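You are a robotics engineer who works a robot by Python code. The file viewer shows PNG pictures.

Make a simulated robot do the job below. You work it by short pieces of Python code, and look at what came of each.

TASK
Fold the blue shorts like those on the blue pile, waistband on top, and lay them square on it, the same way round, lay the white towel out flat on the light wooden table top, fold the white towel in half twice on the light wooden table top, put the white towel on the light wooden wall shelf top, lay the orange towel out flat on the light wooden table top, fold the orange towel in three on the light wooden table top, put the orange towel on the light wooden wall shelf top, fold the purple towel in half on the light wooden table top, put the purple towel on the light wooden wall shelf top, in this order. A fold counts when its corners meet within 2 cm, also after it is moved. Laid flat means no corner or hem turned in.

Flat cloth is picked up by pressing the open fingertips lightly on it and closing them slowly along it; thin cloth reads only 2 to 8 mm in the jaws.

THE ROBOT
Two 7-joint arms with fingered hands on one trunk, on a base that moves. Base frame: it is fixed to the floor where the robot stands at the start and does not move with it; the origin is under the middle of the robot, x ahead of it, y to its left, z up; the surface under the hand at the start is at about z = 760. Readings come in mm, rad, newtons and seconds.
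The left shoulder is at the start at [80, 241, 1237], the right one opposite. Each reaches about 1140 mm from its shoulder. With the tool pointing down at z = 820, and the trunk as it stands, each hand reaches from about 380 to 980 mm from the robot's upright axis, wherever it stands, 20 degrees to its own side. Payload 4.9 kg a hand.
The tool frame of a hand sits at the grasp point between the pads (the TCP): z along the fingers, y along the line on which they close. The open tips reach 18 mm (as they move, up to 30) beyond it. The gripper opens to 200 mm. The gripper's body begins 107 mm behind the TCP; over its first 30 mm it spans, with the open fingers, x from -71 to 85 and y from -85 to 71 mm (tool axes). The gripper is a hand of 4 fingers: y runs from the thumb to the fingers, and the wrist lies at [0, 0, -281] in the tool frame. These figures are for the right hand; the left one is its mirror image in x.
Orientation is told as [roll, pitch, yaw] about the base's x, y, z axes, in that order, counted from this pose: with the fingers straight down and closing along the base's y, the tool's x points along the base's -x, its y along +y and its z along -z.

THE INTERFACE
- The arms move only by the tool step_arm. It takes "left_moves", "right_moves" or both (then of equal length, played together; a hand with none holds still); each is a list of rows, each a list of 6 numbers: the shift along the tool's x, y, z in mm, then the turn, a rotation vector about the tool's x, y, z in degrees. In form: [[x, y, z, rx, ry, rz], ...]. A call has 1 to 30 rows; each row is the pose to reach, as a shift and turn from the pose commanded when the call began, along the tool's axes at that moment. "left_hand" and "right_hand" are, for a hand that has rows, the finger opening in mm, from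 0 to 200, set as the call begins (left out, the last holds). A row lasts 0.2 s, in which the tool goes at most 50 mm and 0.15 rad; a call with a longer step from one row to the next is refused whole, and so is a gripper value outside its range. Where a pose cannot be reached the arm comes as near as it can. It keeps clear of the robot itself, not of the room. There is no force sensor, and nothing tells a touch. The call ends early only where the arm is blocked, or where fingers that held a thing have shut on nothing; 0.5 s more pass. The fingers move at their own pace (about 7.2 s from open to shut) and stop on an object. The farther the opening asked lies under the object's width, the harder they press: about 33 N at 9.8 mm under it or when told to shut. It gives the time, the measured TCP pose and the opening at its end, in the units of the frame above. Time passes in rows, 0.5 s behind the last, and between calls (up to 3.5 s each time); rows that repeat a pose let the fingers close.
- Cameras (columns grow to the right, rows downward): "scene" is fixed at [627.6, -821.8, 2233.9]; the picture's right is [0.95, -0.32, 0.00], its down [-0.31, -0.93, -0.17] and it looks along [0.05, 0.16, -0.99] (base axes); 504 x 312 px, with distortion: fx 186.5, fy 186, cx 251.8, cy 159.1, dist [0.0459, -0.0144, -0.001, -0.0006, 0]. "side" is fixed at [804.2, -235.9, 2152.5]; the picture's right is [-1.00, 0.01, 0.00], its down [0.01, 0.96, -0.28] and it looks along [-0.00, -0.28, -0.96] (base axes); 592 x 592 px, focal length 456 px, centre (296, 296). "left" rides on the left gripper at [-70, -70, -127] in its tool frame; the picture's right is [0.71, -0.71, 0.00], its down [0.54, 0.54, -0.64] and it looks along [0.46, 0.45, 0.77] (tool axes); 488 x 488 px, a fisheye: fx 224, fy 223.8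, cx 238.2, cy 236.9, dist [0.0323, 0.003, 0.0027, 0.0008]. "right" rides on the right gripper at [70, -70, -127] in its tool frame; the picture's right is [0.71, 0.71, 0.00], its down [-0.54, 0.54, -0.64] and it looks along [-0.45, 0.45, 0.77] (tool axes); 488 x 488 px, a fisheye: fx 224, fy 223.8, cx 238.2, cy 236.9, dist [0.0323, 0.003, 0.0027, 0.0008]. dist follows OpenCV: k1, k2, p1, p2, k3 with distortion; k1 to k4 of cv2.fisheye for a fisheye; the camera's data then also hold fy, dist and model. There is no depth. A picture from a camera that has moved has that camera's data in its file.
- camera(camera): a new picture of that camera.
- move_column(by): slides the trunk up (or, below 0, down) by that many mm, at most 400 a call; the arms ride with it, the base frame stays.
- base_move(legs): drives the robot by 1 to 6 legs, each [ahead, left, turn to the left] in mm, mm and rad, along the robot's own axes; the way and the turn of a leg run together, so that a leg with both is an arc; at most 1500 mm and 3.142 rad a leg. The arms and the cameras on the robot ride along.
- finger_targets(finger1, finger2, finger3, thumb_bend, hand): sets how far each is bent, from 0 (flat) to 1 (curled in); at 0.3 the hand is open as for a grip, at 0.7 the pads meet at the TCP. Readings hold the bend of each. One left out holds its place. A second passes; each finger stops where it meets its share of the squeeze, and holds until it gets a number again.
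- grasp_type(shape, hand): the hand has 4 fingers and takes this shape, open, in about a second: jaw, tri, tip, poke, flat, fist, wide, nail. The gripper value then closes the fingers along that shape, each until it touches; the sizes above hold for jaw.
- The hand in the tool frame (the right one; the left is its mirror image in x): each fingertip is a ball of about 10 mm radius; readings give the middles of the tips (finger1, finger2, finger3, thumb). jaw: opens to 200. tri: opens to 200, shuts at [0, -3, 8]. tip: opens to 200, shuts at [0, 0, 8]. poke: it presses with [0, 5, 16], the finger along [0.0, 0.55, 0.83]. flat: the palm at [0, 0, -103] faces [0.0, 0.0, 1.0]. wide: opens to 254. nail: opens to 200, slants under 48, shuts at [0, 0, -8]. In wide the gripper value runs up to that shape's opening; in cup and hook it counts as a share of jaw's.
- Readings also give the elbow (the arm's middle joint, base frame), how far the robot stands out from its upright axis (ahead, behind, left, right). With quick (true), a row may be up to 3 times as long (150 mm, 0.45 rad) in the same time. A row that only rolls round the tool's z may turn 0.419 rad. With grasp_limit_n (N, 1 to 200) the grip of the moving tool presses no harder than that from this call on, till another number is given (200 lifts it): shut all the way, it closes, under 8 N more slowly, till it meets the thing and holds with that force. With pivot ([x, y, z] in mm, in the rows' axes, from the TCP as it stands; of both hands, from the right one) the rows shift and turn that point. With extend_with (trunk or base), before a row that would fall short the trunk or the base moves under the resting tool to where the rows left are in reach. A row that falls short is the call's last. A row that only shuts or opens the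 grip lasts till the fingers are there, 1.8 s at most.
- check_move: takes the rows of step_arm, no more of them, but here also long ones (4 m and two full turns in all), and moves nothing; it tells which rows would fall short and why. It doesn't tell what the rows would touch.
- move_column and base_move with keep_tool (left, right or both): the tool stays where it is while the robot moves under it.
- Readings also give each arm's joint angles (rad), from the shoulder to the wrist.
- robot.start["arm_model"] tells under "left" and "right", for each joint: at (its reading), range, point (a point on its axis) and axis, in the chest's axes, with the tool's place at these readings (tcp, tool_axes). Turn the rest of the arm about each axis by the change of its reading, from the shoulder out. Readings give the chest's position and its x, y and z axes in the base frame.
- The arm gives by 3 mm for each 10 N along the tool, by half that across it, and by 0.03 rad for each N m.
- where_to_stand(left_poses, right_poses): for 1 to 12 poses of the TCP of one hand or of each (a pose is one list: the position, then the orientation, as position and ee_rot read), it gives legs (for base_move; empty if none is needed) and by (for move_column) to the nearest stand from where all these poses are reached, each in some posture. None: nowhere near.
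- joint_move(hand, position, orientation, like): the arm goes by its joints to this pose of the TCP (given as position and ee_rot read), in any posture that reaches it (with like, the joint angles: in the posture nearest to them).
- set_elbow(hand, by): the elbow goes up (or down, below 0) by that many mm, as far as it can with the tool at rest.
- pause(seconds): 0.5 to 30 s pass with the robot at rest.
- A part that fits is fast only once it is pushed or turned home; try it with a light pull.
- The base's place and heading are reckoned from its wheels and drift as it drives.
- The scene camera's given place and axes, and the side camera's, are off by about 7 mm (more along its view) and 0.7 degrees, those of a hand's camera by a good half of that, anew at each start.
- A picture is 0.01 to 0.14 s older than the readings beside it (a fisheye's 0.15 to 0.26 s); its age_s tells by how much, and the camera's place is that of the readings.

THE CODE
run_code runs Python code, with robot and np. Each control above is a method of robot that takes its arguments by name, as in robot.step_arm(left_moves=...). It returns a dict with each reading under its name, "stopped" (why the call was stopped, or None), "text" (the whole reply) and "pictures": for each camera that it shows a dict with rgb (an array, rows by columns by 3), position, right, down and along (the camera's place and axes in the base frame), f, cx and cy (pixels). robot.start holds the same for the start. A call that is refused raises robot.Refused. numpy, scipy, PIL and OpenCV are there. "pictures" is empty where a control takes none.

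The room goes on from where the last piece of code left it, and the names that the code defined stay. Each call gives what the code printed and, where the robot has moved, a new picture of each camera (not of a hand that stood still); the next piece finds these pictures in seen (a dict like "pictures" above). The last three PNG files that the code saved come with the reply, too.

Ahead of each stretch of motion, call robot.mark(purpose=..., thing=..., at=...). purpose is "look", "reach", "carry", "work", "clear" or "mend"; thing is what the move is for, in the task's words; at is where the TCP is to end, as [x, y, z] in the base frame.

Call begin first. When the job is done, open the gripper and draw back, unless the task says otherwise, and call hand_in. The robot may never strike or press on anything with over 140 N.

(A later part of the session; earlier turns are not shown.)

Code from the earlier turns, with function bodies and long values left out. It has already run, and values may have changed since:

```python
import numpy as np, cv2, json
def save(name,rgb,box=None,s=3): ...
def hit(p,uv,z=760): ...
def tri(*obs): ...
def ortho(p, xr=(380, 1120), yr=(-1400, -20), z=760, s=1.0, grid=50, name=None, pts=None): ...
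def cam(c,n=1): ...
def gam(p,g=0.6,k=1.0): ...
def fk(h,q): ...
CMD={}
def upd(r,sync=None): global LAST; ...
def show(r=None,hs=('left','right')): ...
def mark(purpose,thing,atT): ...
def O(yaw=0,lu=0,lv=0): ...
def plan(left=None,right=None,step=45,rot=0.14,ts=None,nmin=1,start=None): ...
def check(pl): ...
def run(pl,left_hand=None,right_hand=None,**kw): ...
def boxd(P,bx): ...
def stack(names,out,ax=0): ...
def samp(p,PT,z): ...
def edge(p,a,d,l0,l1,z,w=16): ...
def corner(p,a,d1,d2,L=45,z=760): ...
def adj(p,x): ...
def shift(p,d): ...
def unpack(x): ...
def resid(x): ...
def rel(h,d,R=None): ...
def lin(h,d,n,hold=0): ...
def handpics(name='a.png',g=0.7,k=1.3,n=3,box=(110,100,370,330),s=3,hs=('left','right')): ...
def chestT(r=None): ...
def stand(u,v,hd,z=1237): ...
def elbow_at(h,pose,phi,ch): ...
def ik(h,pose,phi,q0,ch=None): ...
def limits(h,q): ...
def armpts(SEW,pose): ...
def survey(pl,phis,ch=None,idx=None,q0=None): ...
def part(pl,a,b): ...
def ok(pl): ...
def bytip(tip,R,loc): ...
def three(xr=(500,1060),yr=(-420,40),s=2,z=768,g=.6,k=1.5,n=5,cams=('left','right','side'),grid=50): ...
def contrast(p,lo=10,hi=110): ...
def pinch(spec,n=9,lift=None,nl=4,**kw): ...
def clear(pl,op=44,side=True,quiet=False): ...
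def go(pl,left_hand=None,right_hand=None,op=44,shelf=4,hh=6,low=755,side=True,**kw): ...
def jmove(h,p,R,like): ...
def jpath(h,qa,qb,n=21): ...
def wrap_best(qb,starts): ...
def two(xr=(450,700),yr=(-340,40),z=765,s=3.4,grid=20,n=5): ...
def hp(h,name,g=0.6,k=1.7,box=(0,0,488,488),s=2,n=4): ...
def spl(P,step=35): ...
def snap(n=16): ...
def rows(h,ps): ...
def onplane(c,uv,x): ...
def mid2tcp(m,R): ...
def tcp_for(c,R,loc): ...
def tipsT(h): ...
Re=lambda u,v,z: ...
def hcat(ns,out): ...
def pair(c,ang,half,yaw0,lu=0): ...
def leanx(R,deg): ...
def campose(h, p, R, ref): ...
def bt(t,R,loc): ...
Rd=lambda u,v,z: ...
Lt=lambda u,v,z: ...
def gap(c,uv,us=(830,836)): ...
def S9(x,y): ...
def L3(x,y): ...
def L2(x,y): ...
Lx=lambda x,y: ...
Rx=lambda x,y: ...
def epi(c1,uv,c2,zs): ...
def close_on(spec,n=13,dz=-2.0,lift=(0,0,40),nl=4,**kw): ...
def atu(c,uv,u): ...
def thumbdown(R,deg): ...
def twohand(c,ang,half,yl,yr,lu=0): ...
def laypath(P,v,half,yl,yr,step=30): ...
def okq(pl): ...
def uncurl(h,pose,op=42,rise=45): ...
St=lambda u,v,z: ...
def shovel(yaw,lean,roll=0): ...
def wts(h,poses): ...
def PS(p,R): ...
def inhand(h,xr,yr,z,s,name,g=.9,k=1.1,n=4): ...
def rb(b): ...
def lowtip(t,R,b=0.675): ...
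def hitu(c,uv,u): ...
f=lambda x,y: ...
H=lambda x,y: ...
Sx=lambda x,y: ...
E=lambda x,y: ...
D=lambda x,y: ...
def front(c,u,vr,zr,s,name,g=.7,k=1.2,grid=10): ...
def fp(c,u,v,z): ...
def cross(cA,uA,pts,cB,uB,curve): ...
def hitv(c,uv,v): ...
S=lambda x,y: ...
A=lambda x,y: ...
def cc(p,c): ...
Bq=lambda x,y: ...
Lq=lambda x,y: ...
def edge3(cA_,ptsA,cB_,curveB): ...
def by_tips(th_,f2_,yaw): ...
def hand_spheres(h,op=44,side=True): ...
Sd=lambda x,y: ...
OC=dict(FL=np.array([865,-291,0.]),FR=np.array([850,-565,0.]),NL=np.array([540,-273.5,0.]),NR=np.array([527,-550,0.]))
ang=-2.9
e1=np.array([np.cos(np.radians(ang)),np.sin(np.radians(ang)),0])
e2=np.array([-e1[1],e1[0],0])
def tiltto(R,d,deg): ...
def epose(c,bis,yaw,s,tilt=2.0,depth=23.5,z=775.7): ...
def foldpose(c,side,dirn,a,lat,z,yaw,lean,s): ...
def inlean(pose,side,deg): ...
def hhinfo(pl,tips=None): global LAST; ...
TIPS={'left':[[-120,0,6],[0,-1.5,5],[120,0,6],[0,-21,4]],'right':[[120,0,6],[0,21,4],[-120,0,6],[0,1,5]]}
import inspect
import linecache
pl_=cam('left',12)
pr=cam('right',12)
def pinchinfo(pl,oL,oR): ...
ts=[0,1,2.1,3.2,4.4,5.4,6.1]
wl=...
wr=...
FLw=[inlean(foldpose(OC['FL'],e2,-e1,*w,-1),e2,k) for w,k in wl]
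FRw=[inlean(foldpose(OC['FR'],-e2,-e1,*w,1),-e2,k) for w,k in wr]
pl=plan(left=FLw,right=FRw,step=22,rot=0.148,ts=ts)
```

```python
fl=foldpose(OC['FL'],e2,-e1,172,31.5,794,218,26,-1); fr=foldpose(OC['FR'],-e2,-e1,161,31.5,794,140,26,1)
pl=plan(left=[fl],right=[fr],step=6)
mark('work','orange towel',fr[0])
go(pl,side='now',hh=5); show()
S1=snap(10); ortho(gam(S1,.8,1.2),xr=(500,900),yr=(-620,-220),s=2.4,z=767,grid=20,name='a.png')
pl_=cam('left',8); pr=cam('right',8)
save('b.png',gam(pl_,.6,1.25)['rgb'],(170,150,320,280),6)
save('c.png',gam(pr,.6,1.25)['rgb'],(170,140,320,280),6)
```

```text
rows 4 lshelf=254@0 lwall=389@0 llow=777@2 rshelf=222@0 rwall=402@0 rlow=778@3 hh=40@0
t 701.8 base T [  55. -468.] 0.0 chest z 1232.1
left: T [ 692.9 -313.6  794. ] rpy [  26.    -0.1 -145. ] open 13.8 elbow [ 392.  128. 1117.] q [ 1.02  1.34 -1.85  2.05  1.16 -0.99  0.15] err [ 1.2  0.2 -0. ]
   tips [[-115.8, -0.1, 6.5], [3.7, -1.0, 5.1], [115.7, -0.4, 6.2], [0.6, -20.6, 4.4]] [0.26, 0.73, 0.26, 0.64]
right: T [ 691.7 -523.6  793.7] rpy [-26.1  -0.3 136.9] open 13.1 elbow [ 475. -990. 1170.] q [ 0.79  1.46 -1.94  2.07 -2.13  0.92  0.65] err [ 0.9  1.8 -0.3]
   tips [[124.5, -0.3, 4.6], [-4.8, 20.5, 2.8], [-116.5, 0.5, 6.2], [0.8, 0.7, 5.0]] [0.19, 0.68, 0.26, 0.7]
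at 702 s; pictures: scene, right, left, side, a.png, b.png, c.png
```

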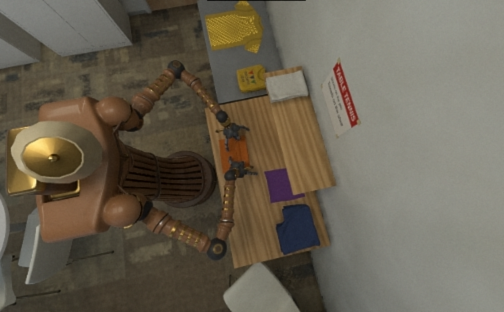

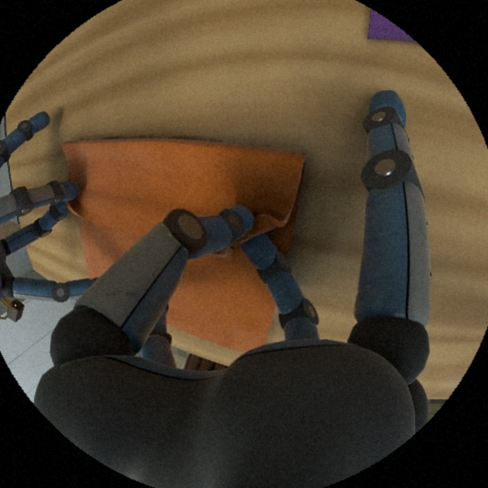

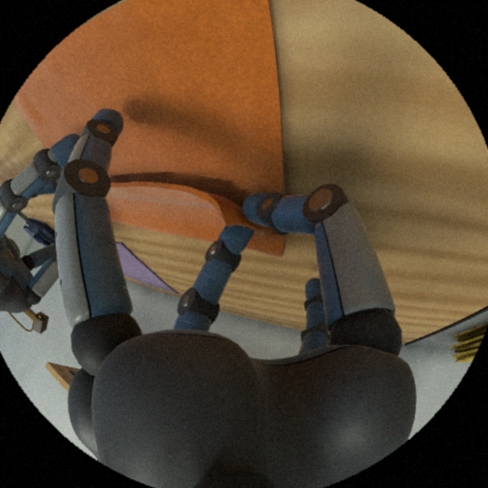

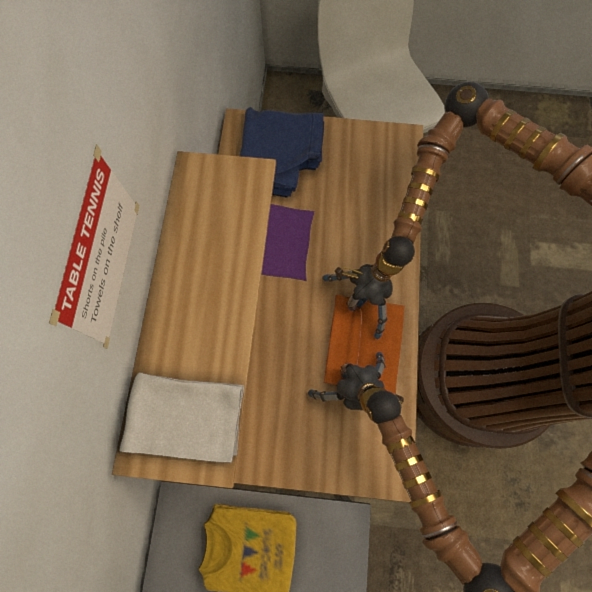

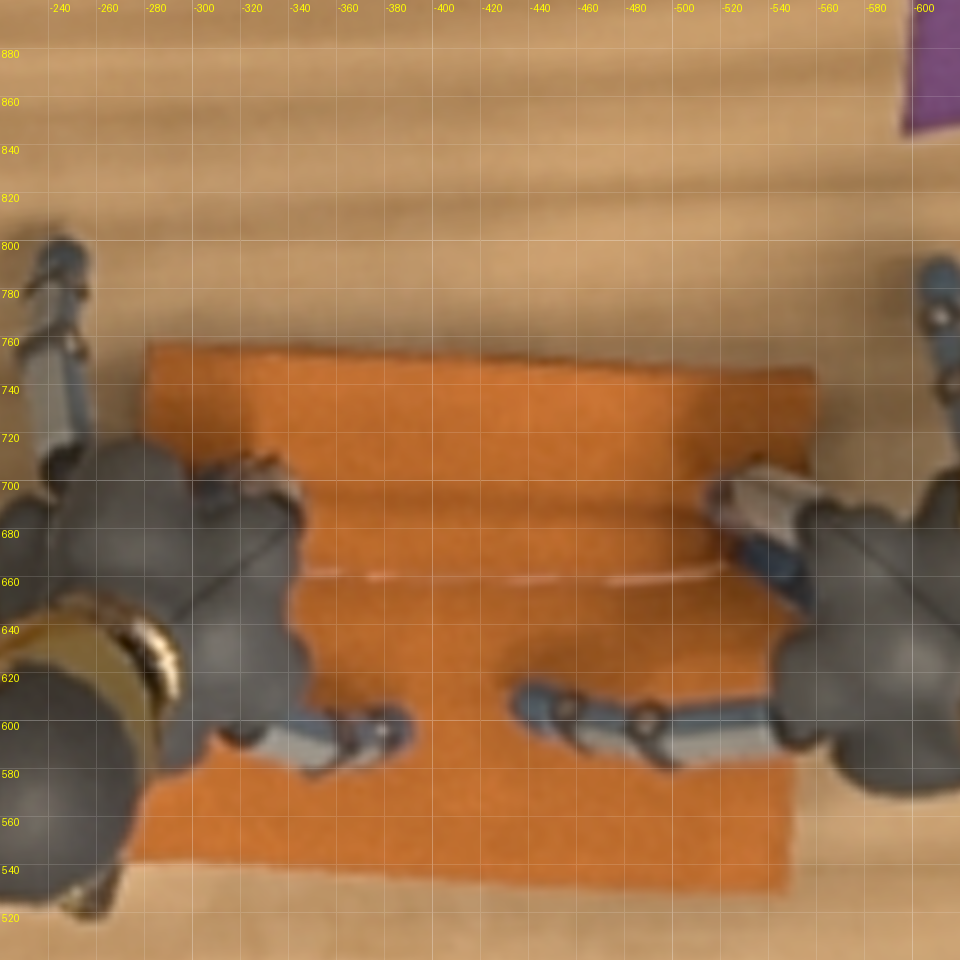

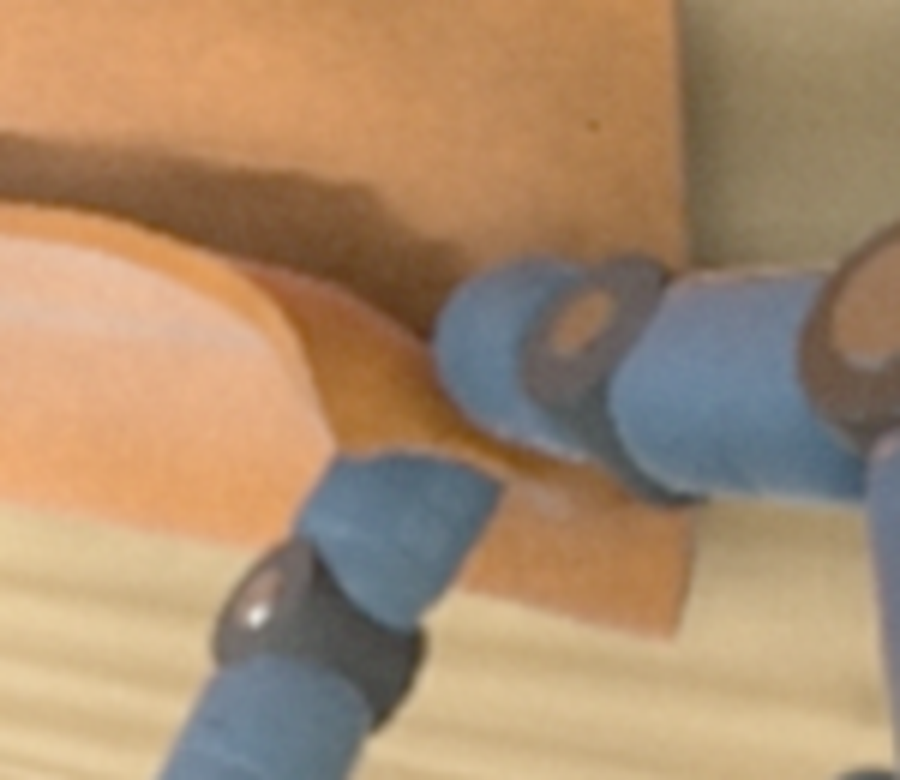

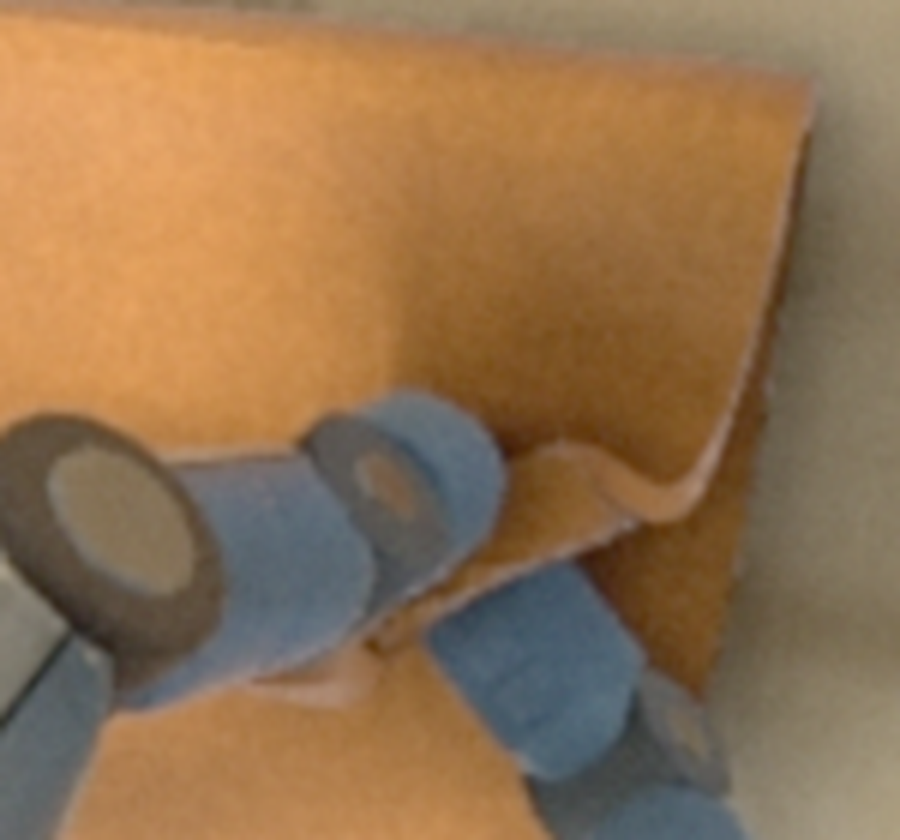

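```python
def uncurl2(pose,s,op=42,rise=45):
    "s=+1: finger2 leads, -1: thumb leads"
    p,R=pose; y=R[:,1]*s; yh=np.array([y[0],y[1],0]); yh/=np.linalg.norm(yh); sl=-y[2]
    n=int(np.ceil(op/5.6)); out=[]
    for i in range(n):
        a=min((i+1)*2.8,op/2); out.append((p+yh*a*0.9+[0,0,a*max(sl,0)+0.5*(i+1)],R))
    q=out[-1][0]
    out+=[(q+yh*b+[0,0,rise*c],R) for b,c in ((3,.2),(5,.5),(6,.82),(6,1))]
    return out
pl={'left':uncurl2(CMD['left'],-1),'right':uncurl2(CMD['right'],1)}
for h,y,s in(('left',218,-1),('right',140,1)):
    R=O(y+ang)
    for k,f in zip((-4,-3,-2,-1),(.9,.72,.55,.42)):
        pl[h][k]=(pl[h][k][0]+(-e1)*(1-f)*25,tiltto(R,-s*R[:,1],26*f))
mark('clear','orange towel',pl['right'][-1][0])
go(pl,left_hand=44,right_hand=44,op=44,side=True,hh=0); show()
c=three(xr=(500,820),yr=(-600,-240),s=2.7,z=767,g=.7,k=1.2,n=6,grid=20)
```

```text
rows 12 lshelf=243@11 lwall=384@0 llow=765@0 rshelf=202@11 rwall=398@0 rlow=765@0 hh=22@0
t 704.8 base T [  55. -468.] 0.0 chest z 1233.3
left: T [ 663.3 -292.1  852.2] rpy [  11.1    0.1 -144.7] open 45.4 elbow [ 433.  112. 1197.] q [ 0.93  1.51 -1.78  2.09  1.36 -1.23  0.23] err [ 0.5  0.6 -0. ]
   tips [[-145.6, -0.6, -13.8], [-0.3, 32.5, 8.8], [146.3, -0.1, -12.7], [0.3, -31.0, 8.2]] [0.0, 0.61, 0.0, 0.61]
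right: T [ 659.3 -541.4  852.1] rpy [-11.1  -0.1 137.3] open 44.8 elbow [ 503. -962. 1249.] q [ 0.71  1.63 -1.86  2.08 -1.78  1.12  0.6 ] err [-0.1  1.5 -0.1]
   tips [[145.3, -0.5, -14.2], [-0.6, 30.6, 7.6], [-146.2, 0.3, -13.9], [0.2, -32.1, 7.8]] [0.0, 0.61, 0.0, 0.61]
at 705 s; pictures: scene, right, left, side, a.png, b.png, c.png
```

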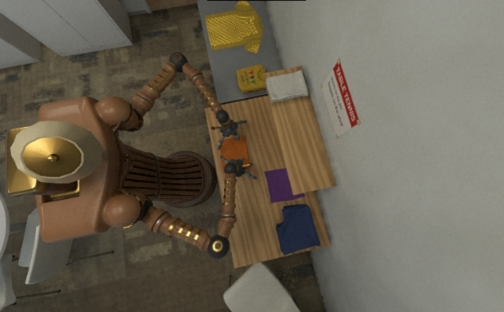

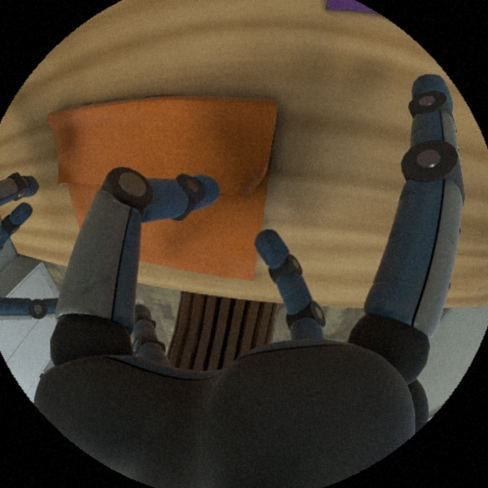

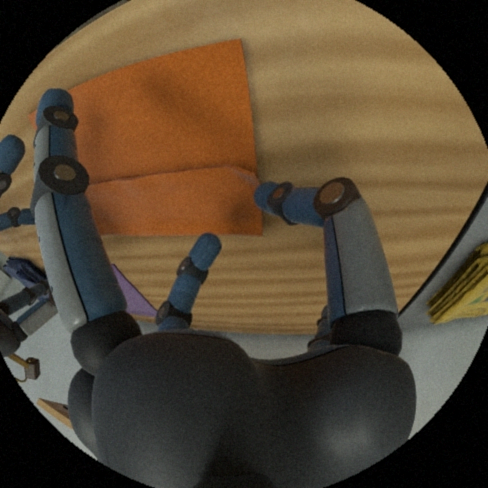

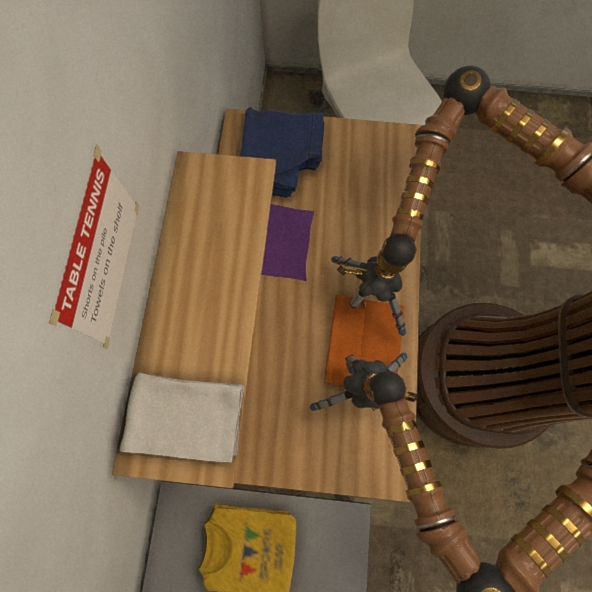

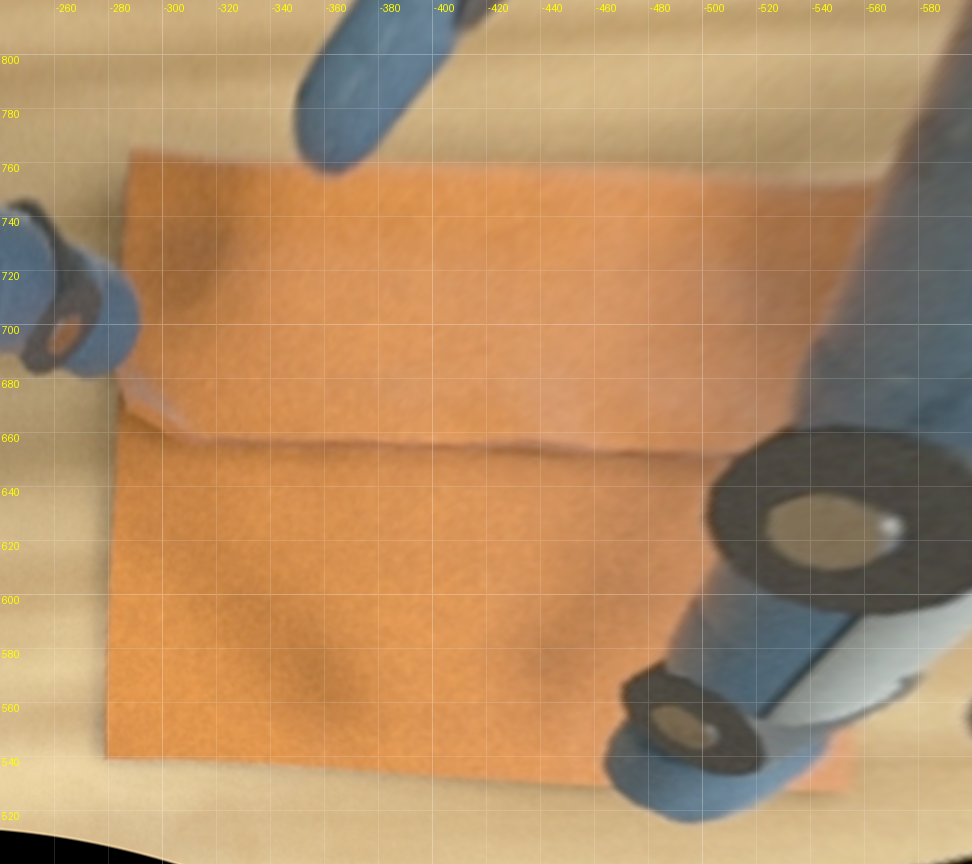

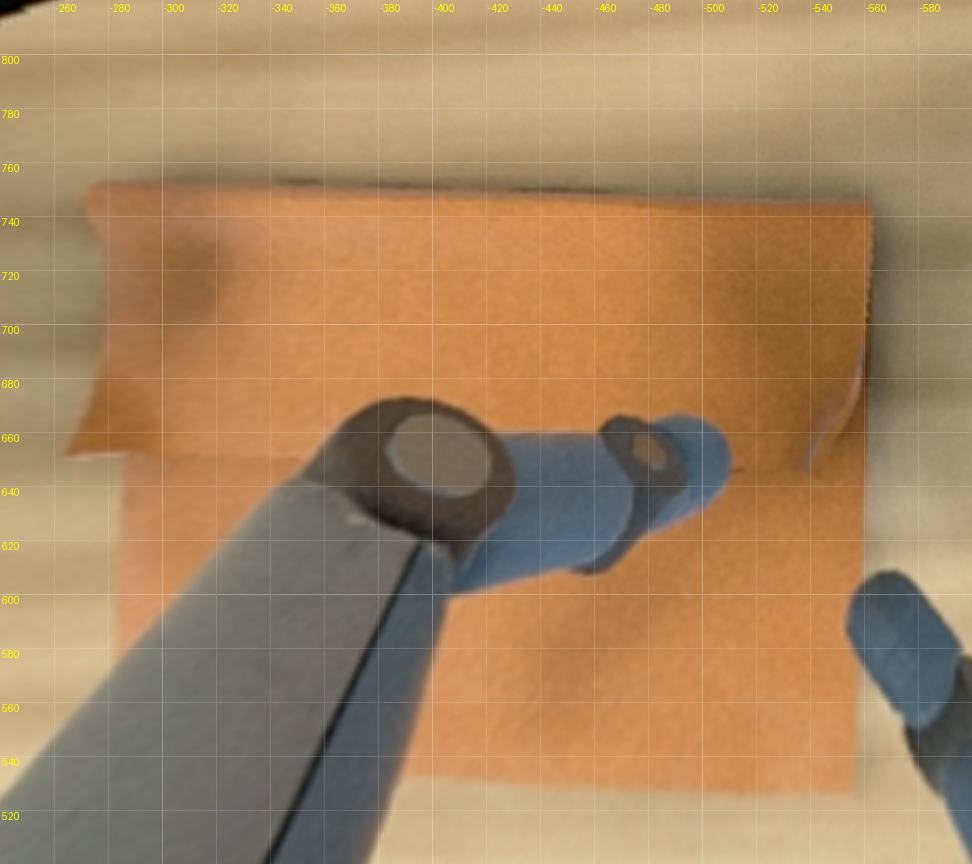

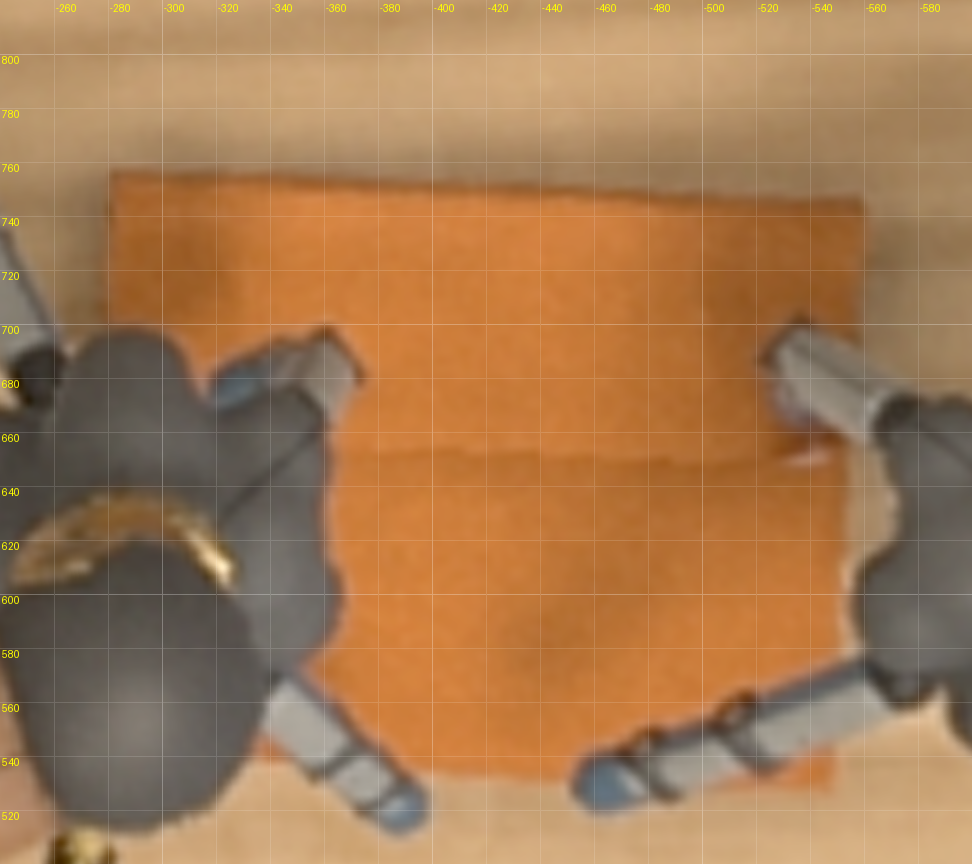

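```python
pl_=cam('left',16); pr=cam('right',16); cl=cc(pl_,'left'); cr=cc(pr,'right')
save('a.png',gam(pl_,.6,1.3)['rgb'],(205,140,285,215),11)
save('b.png',gam(pr,.6,1.3)['rgb'],(215,150,295,225),11)
save('c.png',gam(pr,.6,1.3)['rgb'],(35,130,115,205),11)
```

```text
at 705 s; pictures: a.png, b.png, c.png
```

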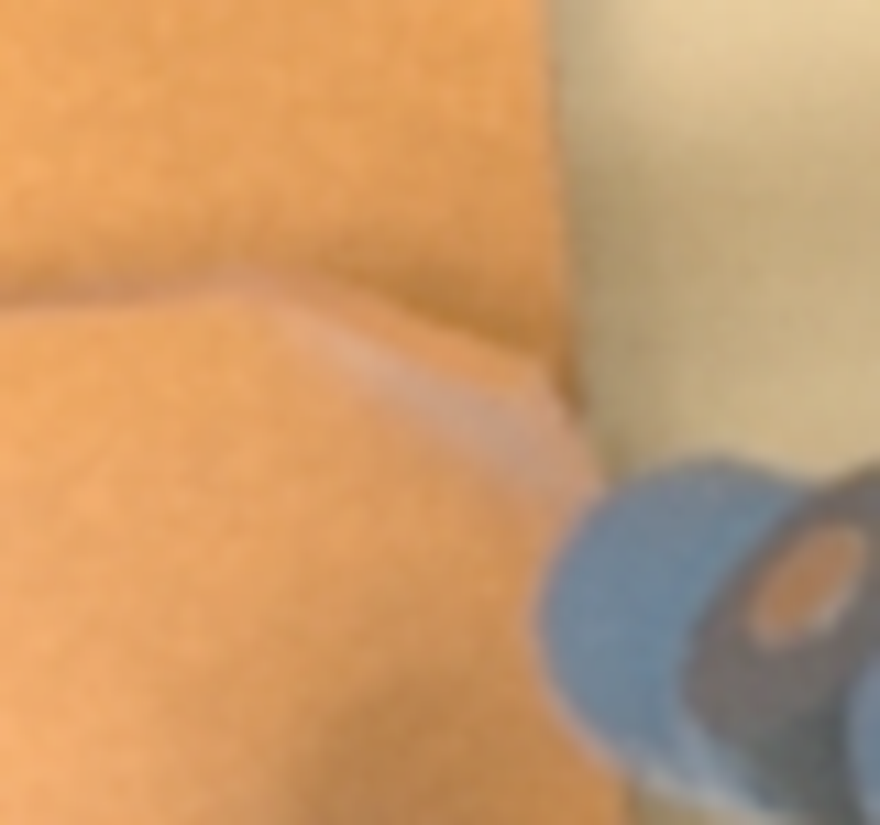

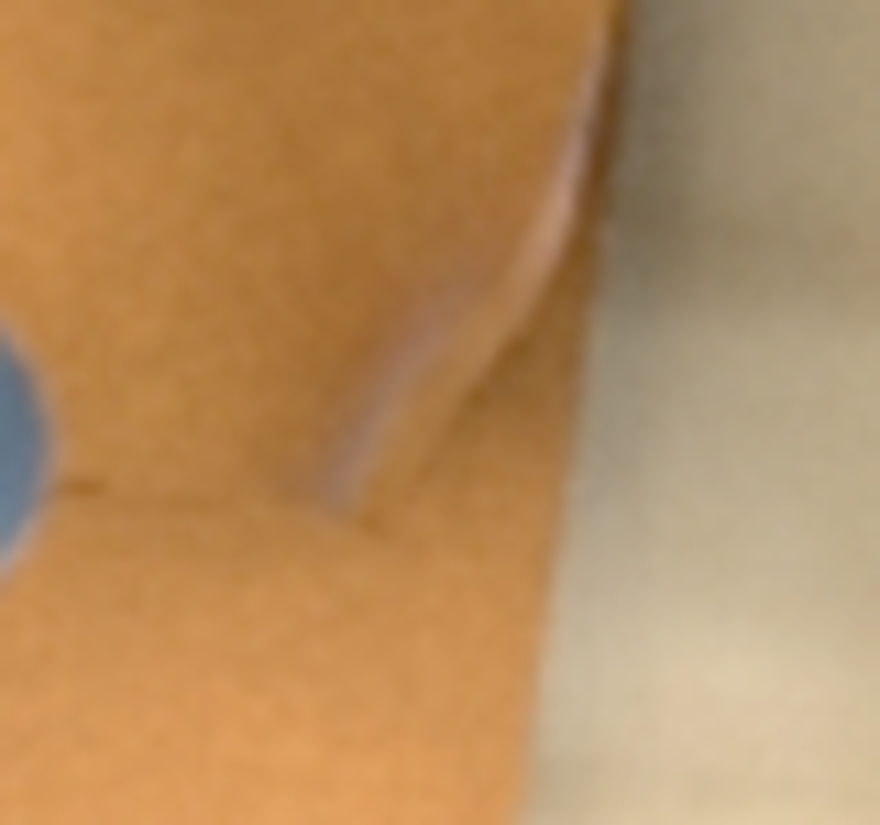

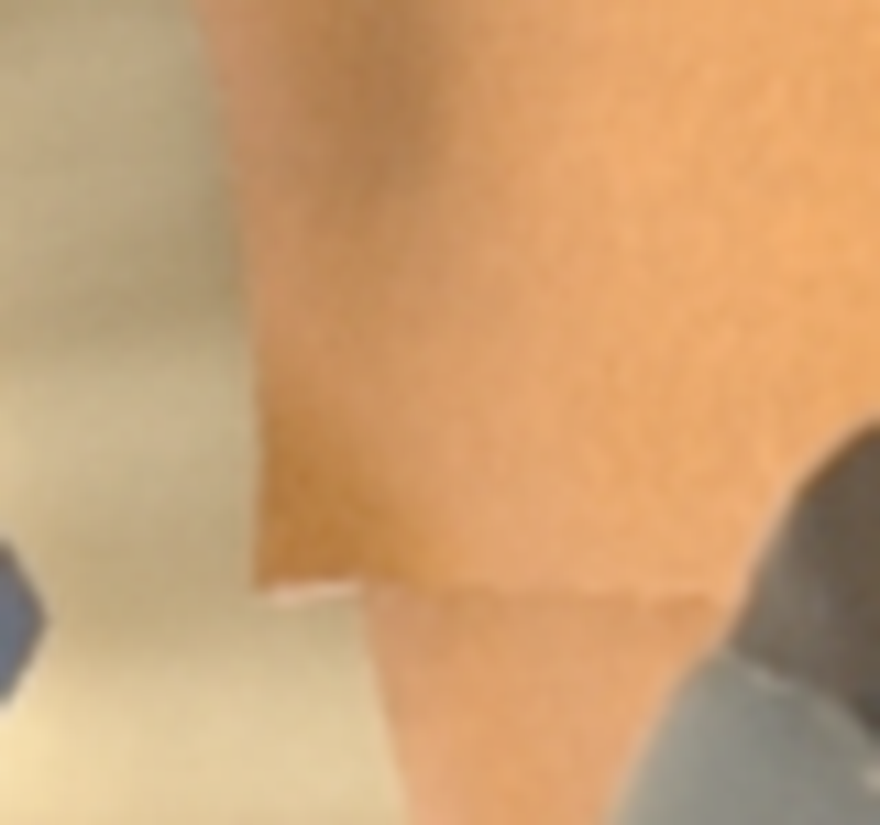

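```python
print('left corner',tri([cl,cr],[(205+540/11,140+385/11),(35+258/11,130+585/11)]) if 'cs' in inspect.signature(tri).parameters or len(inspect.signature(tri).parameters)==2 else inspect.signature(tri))
upd(robot.pause(seconds=4))
pl_=cam('left',16); pr=cam('right',16)
save('a.png',gam(pl_,.6,1.3)['rgb'],(205,140,285,215),11)
save('b.png',gam(pr,.6,1.3)['rgb'],(215,150,295,225),11)
save('c.png',gam(pr,.6,1.3)['rgb'],(35,130,115,205),11)
```

```text
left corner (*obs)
at 709 s; pictures: scene, side, a.png, b.png, c.png
```

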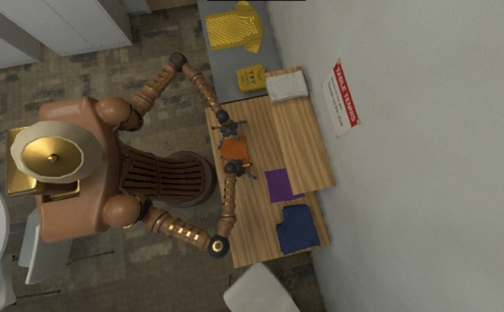

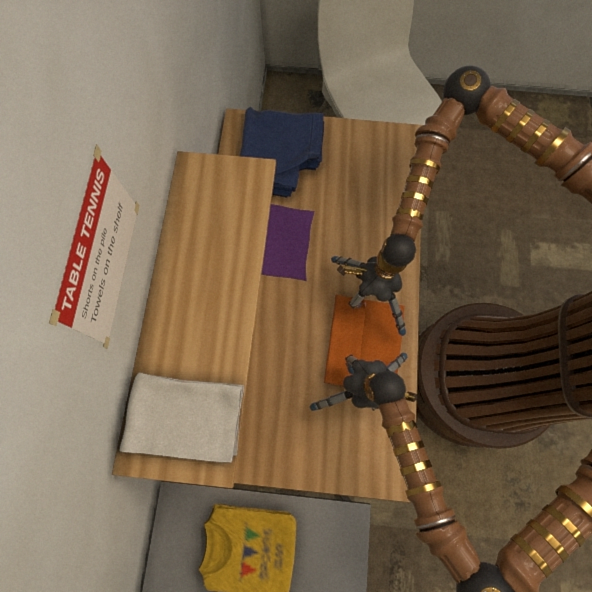

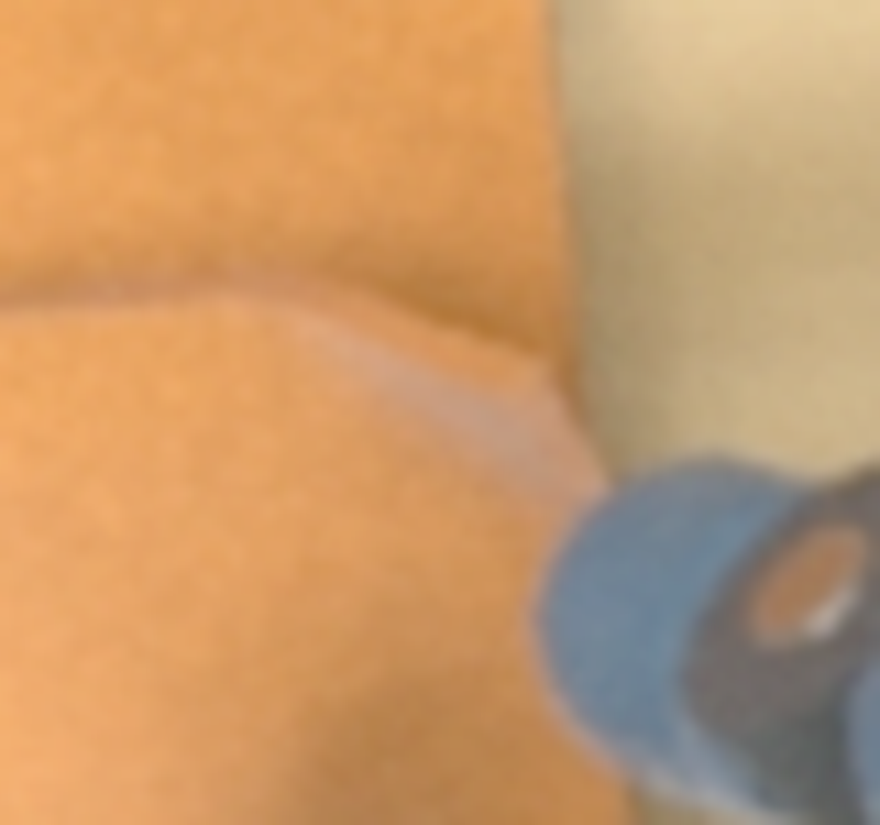

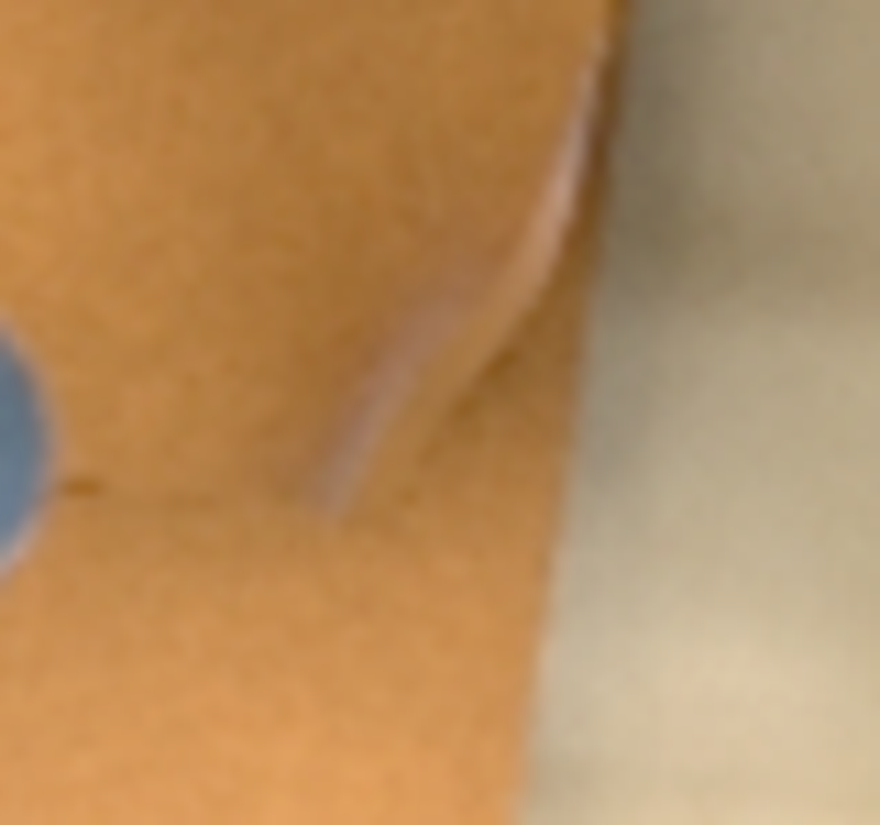

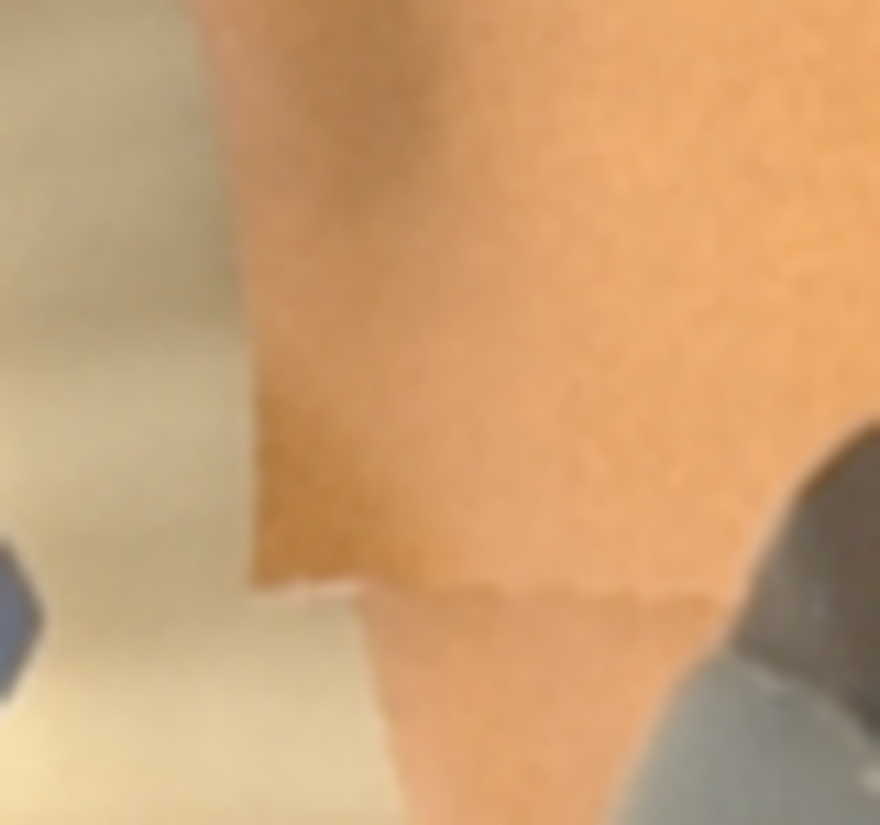

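```python
cl=cc(pl_,'left'); cr=cc(pr,'right')
print('left corner',tri((cl,(205+540/11,140+385/11)),(cr,(35+254/11,130+585/11))))
print('left cam pos',cl['position'].round(0),'right',cr['position'].round(0))
for z in (766,772,778,784): print(z,'R corner',hit(cr,(215+480/11,150+320/11),z).round(1),'edge start',hit(cr,(215+325/11,150+505/11),z).round(1))
S1=snap(24); ortho(gam(S1,.8,1.3),xr=(620,700),yr=(-580,-500),s=11,z=770,grid=10,name='a.png')
ortho(gam(cr,.6,1.3),xr=(620,700),yr=(-580,-500),s=11,z=770,grid=10,name='b.png')
ortho(gam(cl,.6,1.3),xr=(630,710),yr=(-335,-255),s=11,z=770,grid=10,name='c.png')
print(S1['position'])
```

```text
left corner (array([ 659.22893391, -285.67141697,  783.30450732]), [1.8634711178917698, 1.8634711178919654])
left cam pos [ 548. -256.  967.] right [ 737. -558.  987.]
766 R corner [ 665.9 -551.9  766. ] edge start [ 645.7 -538.5  766. ]
772 R corner [ 667.8 -552.   772. ] edge start [ 648.1 -539.   772. ]
778 R corner [ 669.8 -552.2  778. ] edge start [ 650.6 -539.6  778. ]
784 R corner [ 671.7 -552.4  784. ] edge start [ 653.1 -540.1  784. ]
[ 821.65018092 -133.99540918 2155.04943232]
at 709 s; pictures: a.png, b.png, c.png
```

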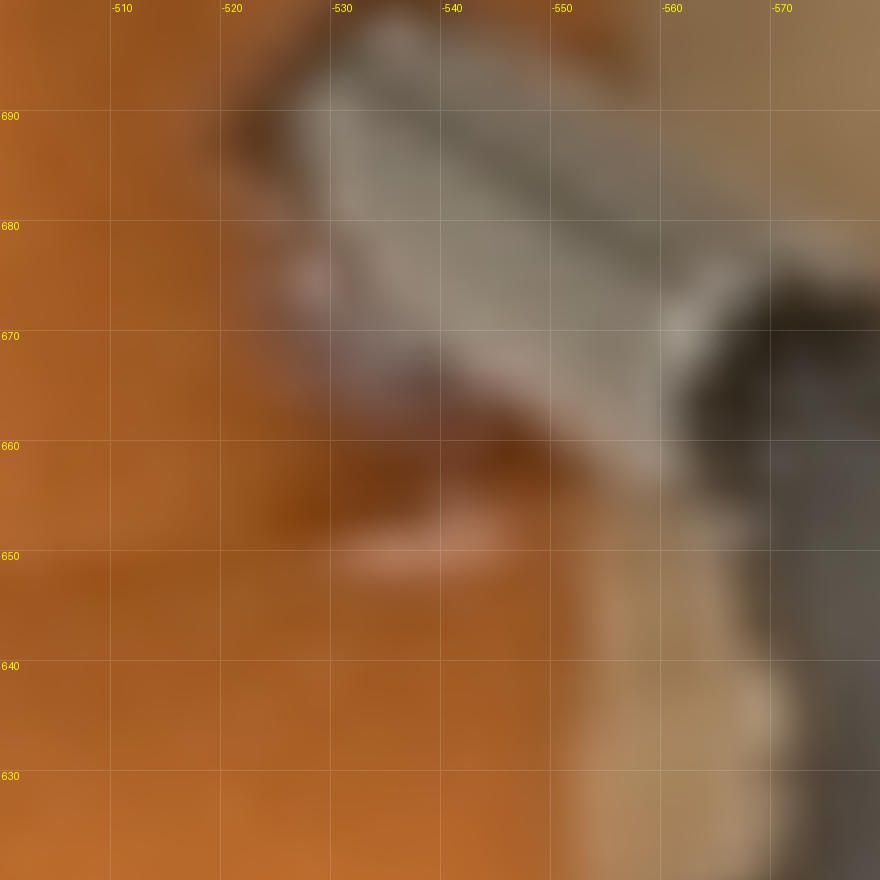

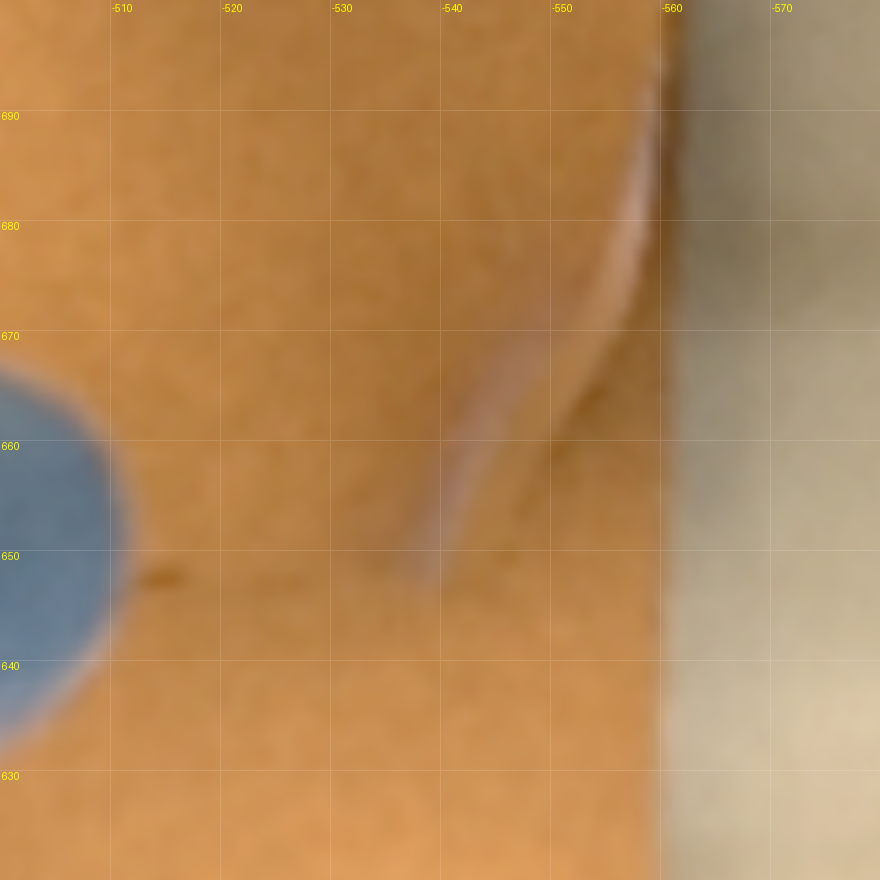

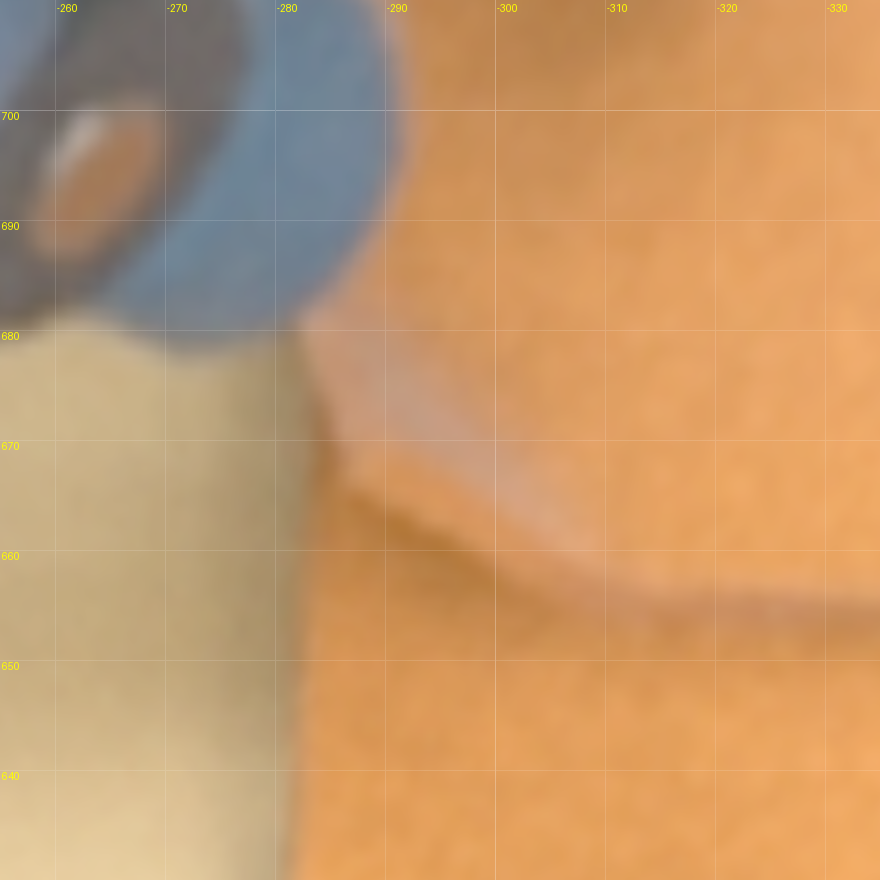

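```python
loc={'left':np.array([-0.3,32.5,8.8]),'right':np.array([0.2,-32.1,7.8])}
RL=O(218+ang); RL=tiltto(RL,-RL[:,1],7); RR=O(140+ang); RR=tiltto(RR,RR[:,1],7)
print((RL@loc['left']).round(1),(RR@loc['right']).round(1))
pa={'left':[(687,-315,808),(680,-308,784),(671,-299,781),(661.5,-289.5,780.5)],'right':[(679,-527,808),(672,-534,784),(662,-544,781),(652.5,-553.5,780.5)]}
RS={'left':RL,'right':RR}
pl=plan(**{h:[bt(t,RS[h],loc[h]) for t in pa[h]] for h in pa},step=14,ts=[0,3,4.6,6,7.2])
for h in pa:
    e=np.array(pa[h][-1]); pl[h]+=[bt(e+[0,0,dz],RS[h],loc[h]) for dz in(-4,-6.5,-7,-7,-2,10,28)]
mark('work','orange towel',pl['right'][-4][0])
go(pl,op=44,side='now',hh=10); show()
pl_=cam('left',10); pr=cam('right',10); cl=cc(pl_,'left'); cr=cc(pr,'right')
ortho(gam(cl,.6,1.3),xr=(500,780),yr=(-480,-230),s=3.4,z=766,grid=20,name='a.png')
ortho(gam(cr,.6,1.3),xr=(500,780),yr=(-600,-350),s=3.4,z=766,grid=20,name='b.png')
ortho(gam(cr,.6,1.3),xr=(600,780),yr=(-380,-230),s=5,z=766,grid=20,name='c.png')
```

```text
[ 17.7 -25.7 -12.7] [ 21.2  22.5 -11.7]
rows 19 lshelf=208@4 lwall=400@3 llow=770@15 rshelf=198@1 rwall=411@4 rlow=770@15 hh=50@2
t 713.8 base T [  55. -468.] 0.0 chest z 1238.6
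left: T [ 644.  -263.9  822. ] rpy [  -6.9   -0.1 -144.8] open 45.1 elbow [ 479.   65. 1219.] q [ 0.78  1.55 -1.87  1.97  1.46 -1.42  0.25] err [ 0.2 -0.1  0.8]
   tips [[-145.6, -0.6, -13.8], [-0.3, 32.5, 8.8], [146.3, -0.1, -12.7], [0.3, -31.0, 8.2]] [0.0, 0.61, 0.0, 0.61]
right: T [ 631.2 -574.8  820.7] rpy [  6.9   0.  137.2] open 42.9 elbow [ 530. -917. 1256.] q [ 0.59  1.64 -1.94  1.95 -1.58  1.3   0.52] err [-0.1  1.2  0.5]
   tips [[145.3, -0.5, -14.2], [-0.6, 30.6, 7.6], [-146.2, 0.3, -13.9], [-0.3, -31.7, 8.3]] [0.0, 0.61, 0.0, 0.61]
at 714 s; pictures: scene, right, left, side, a.png, b.png, c.png
```

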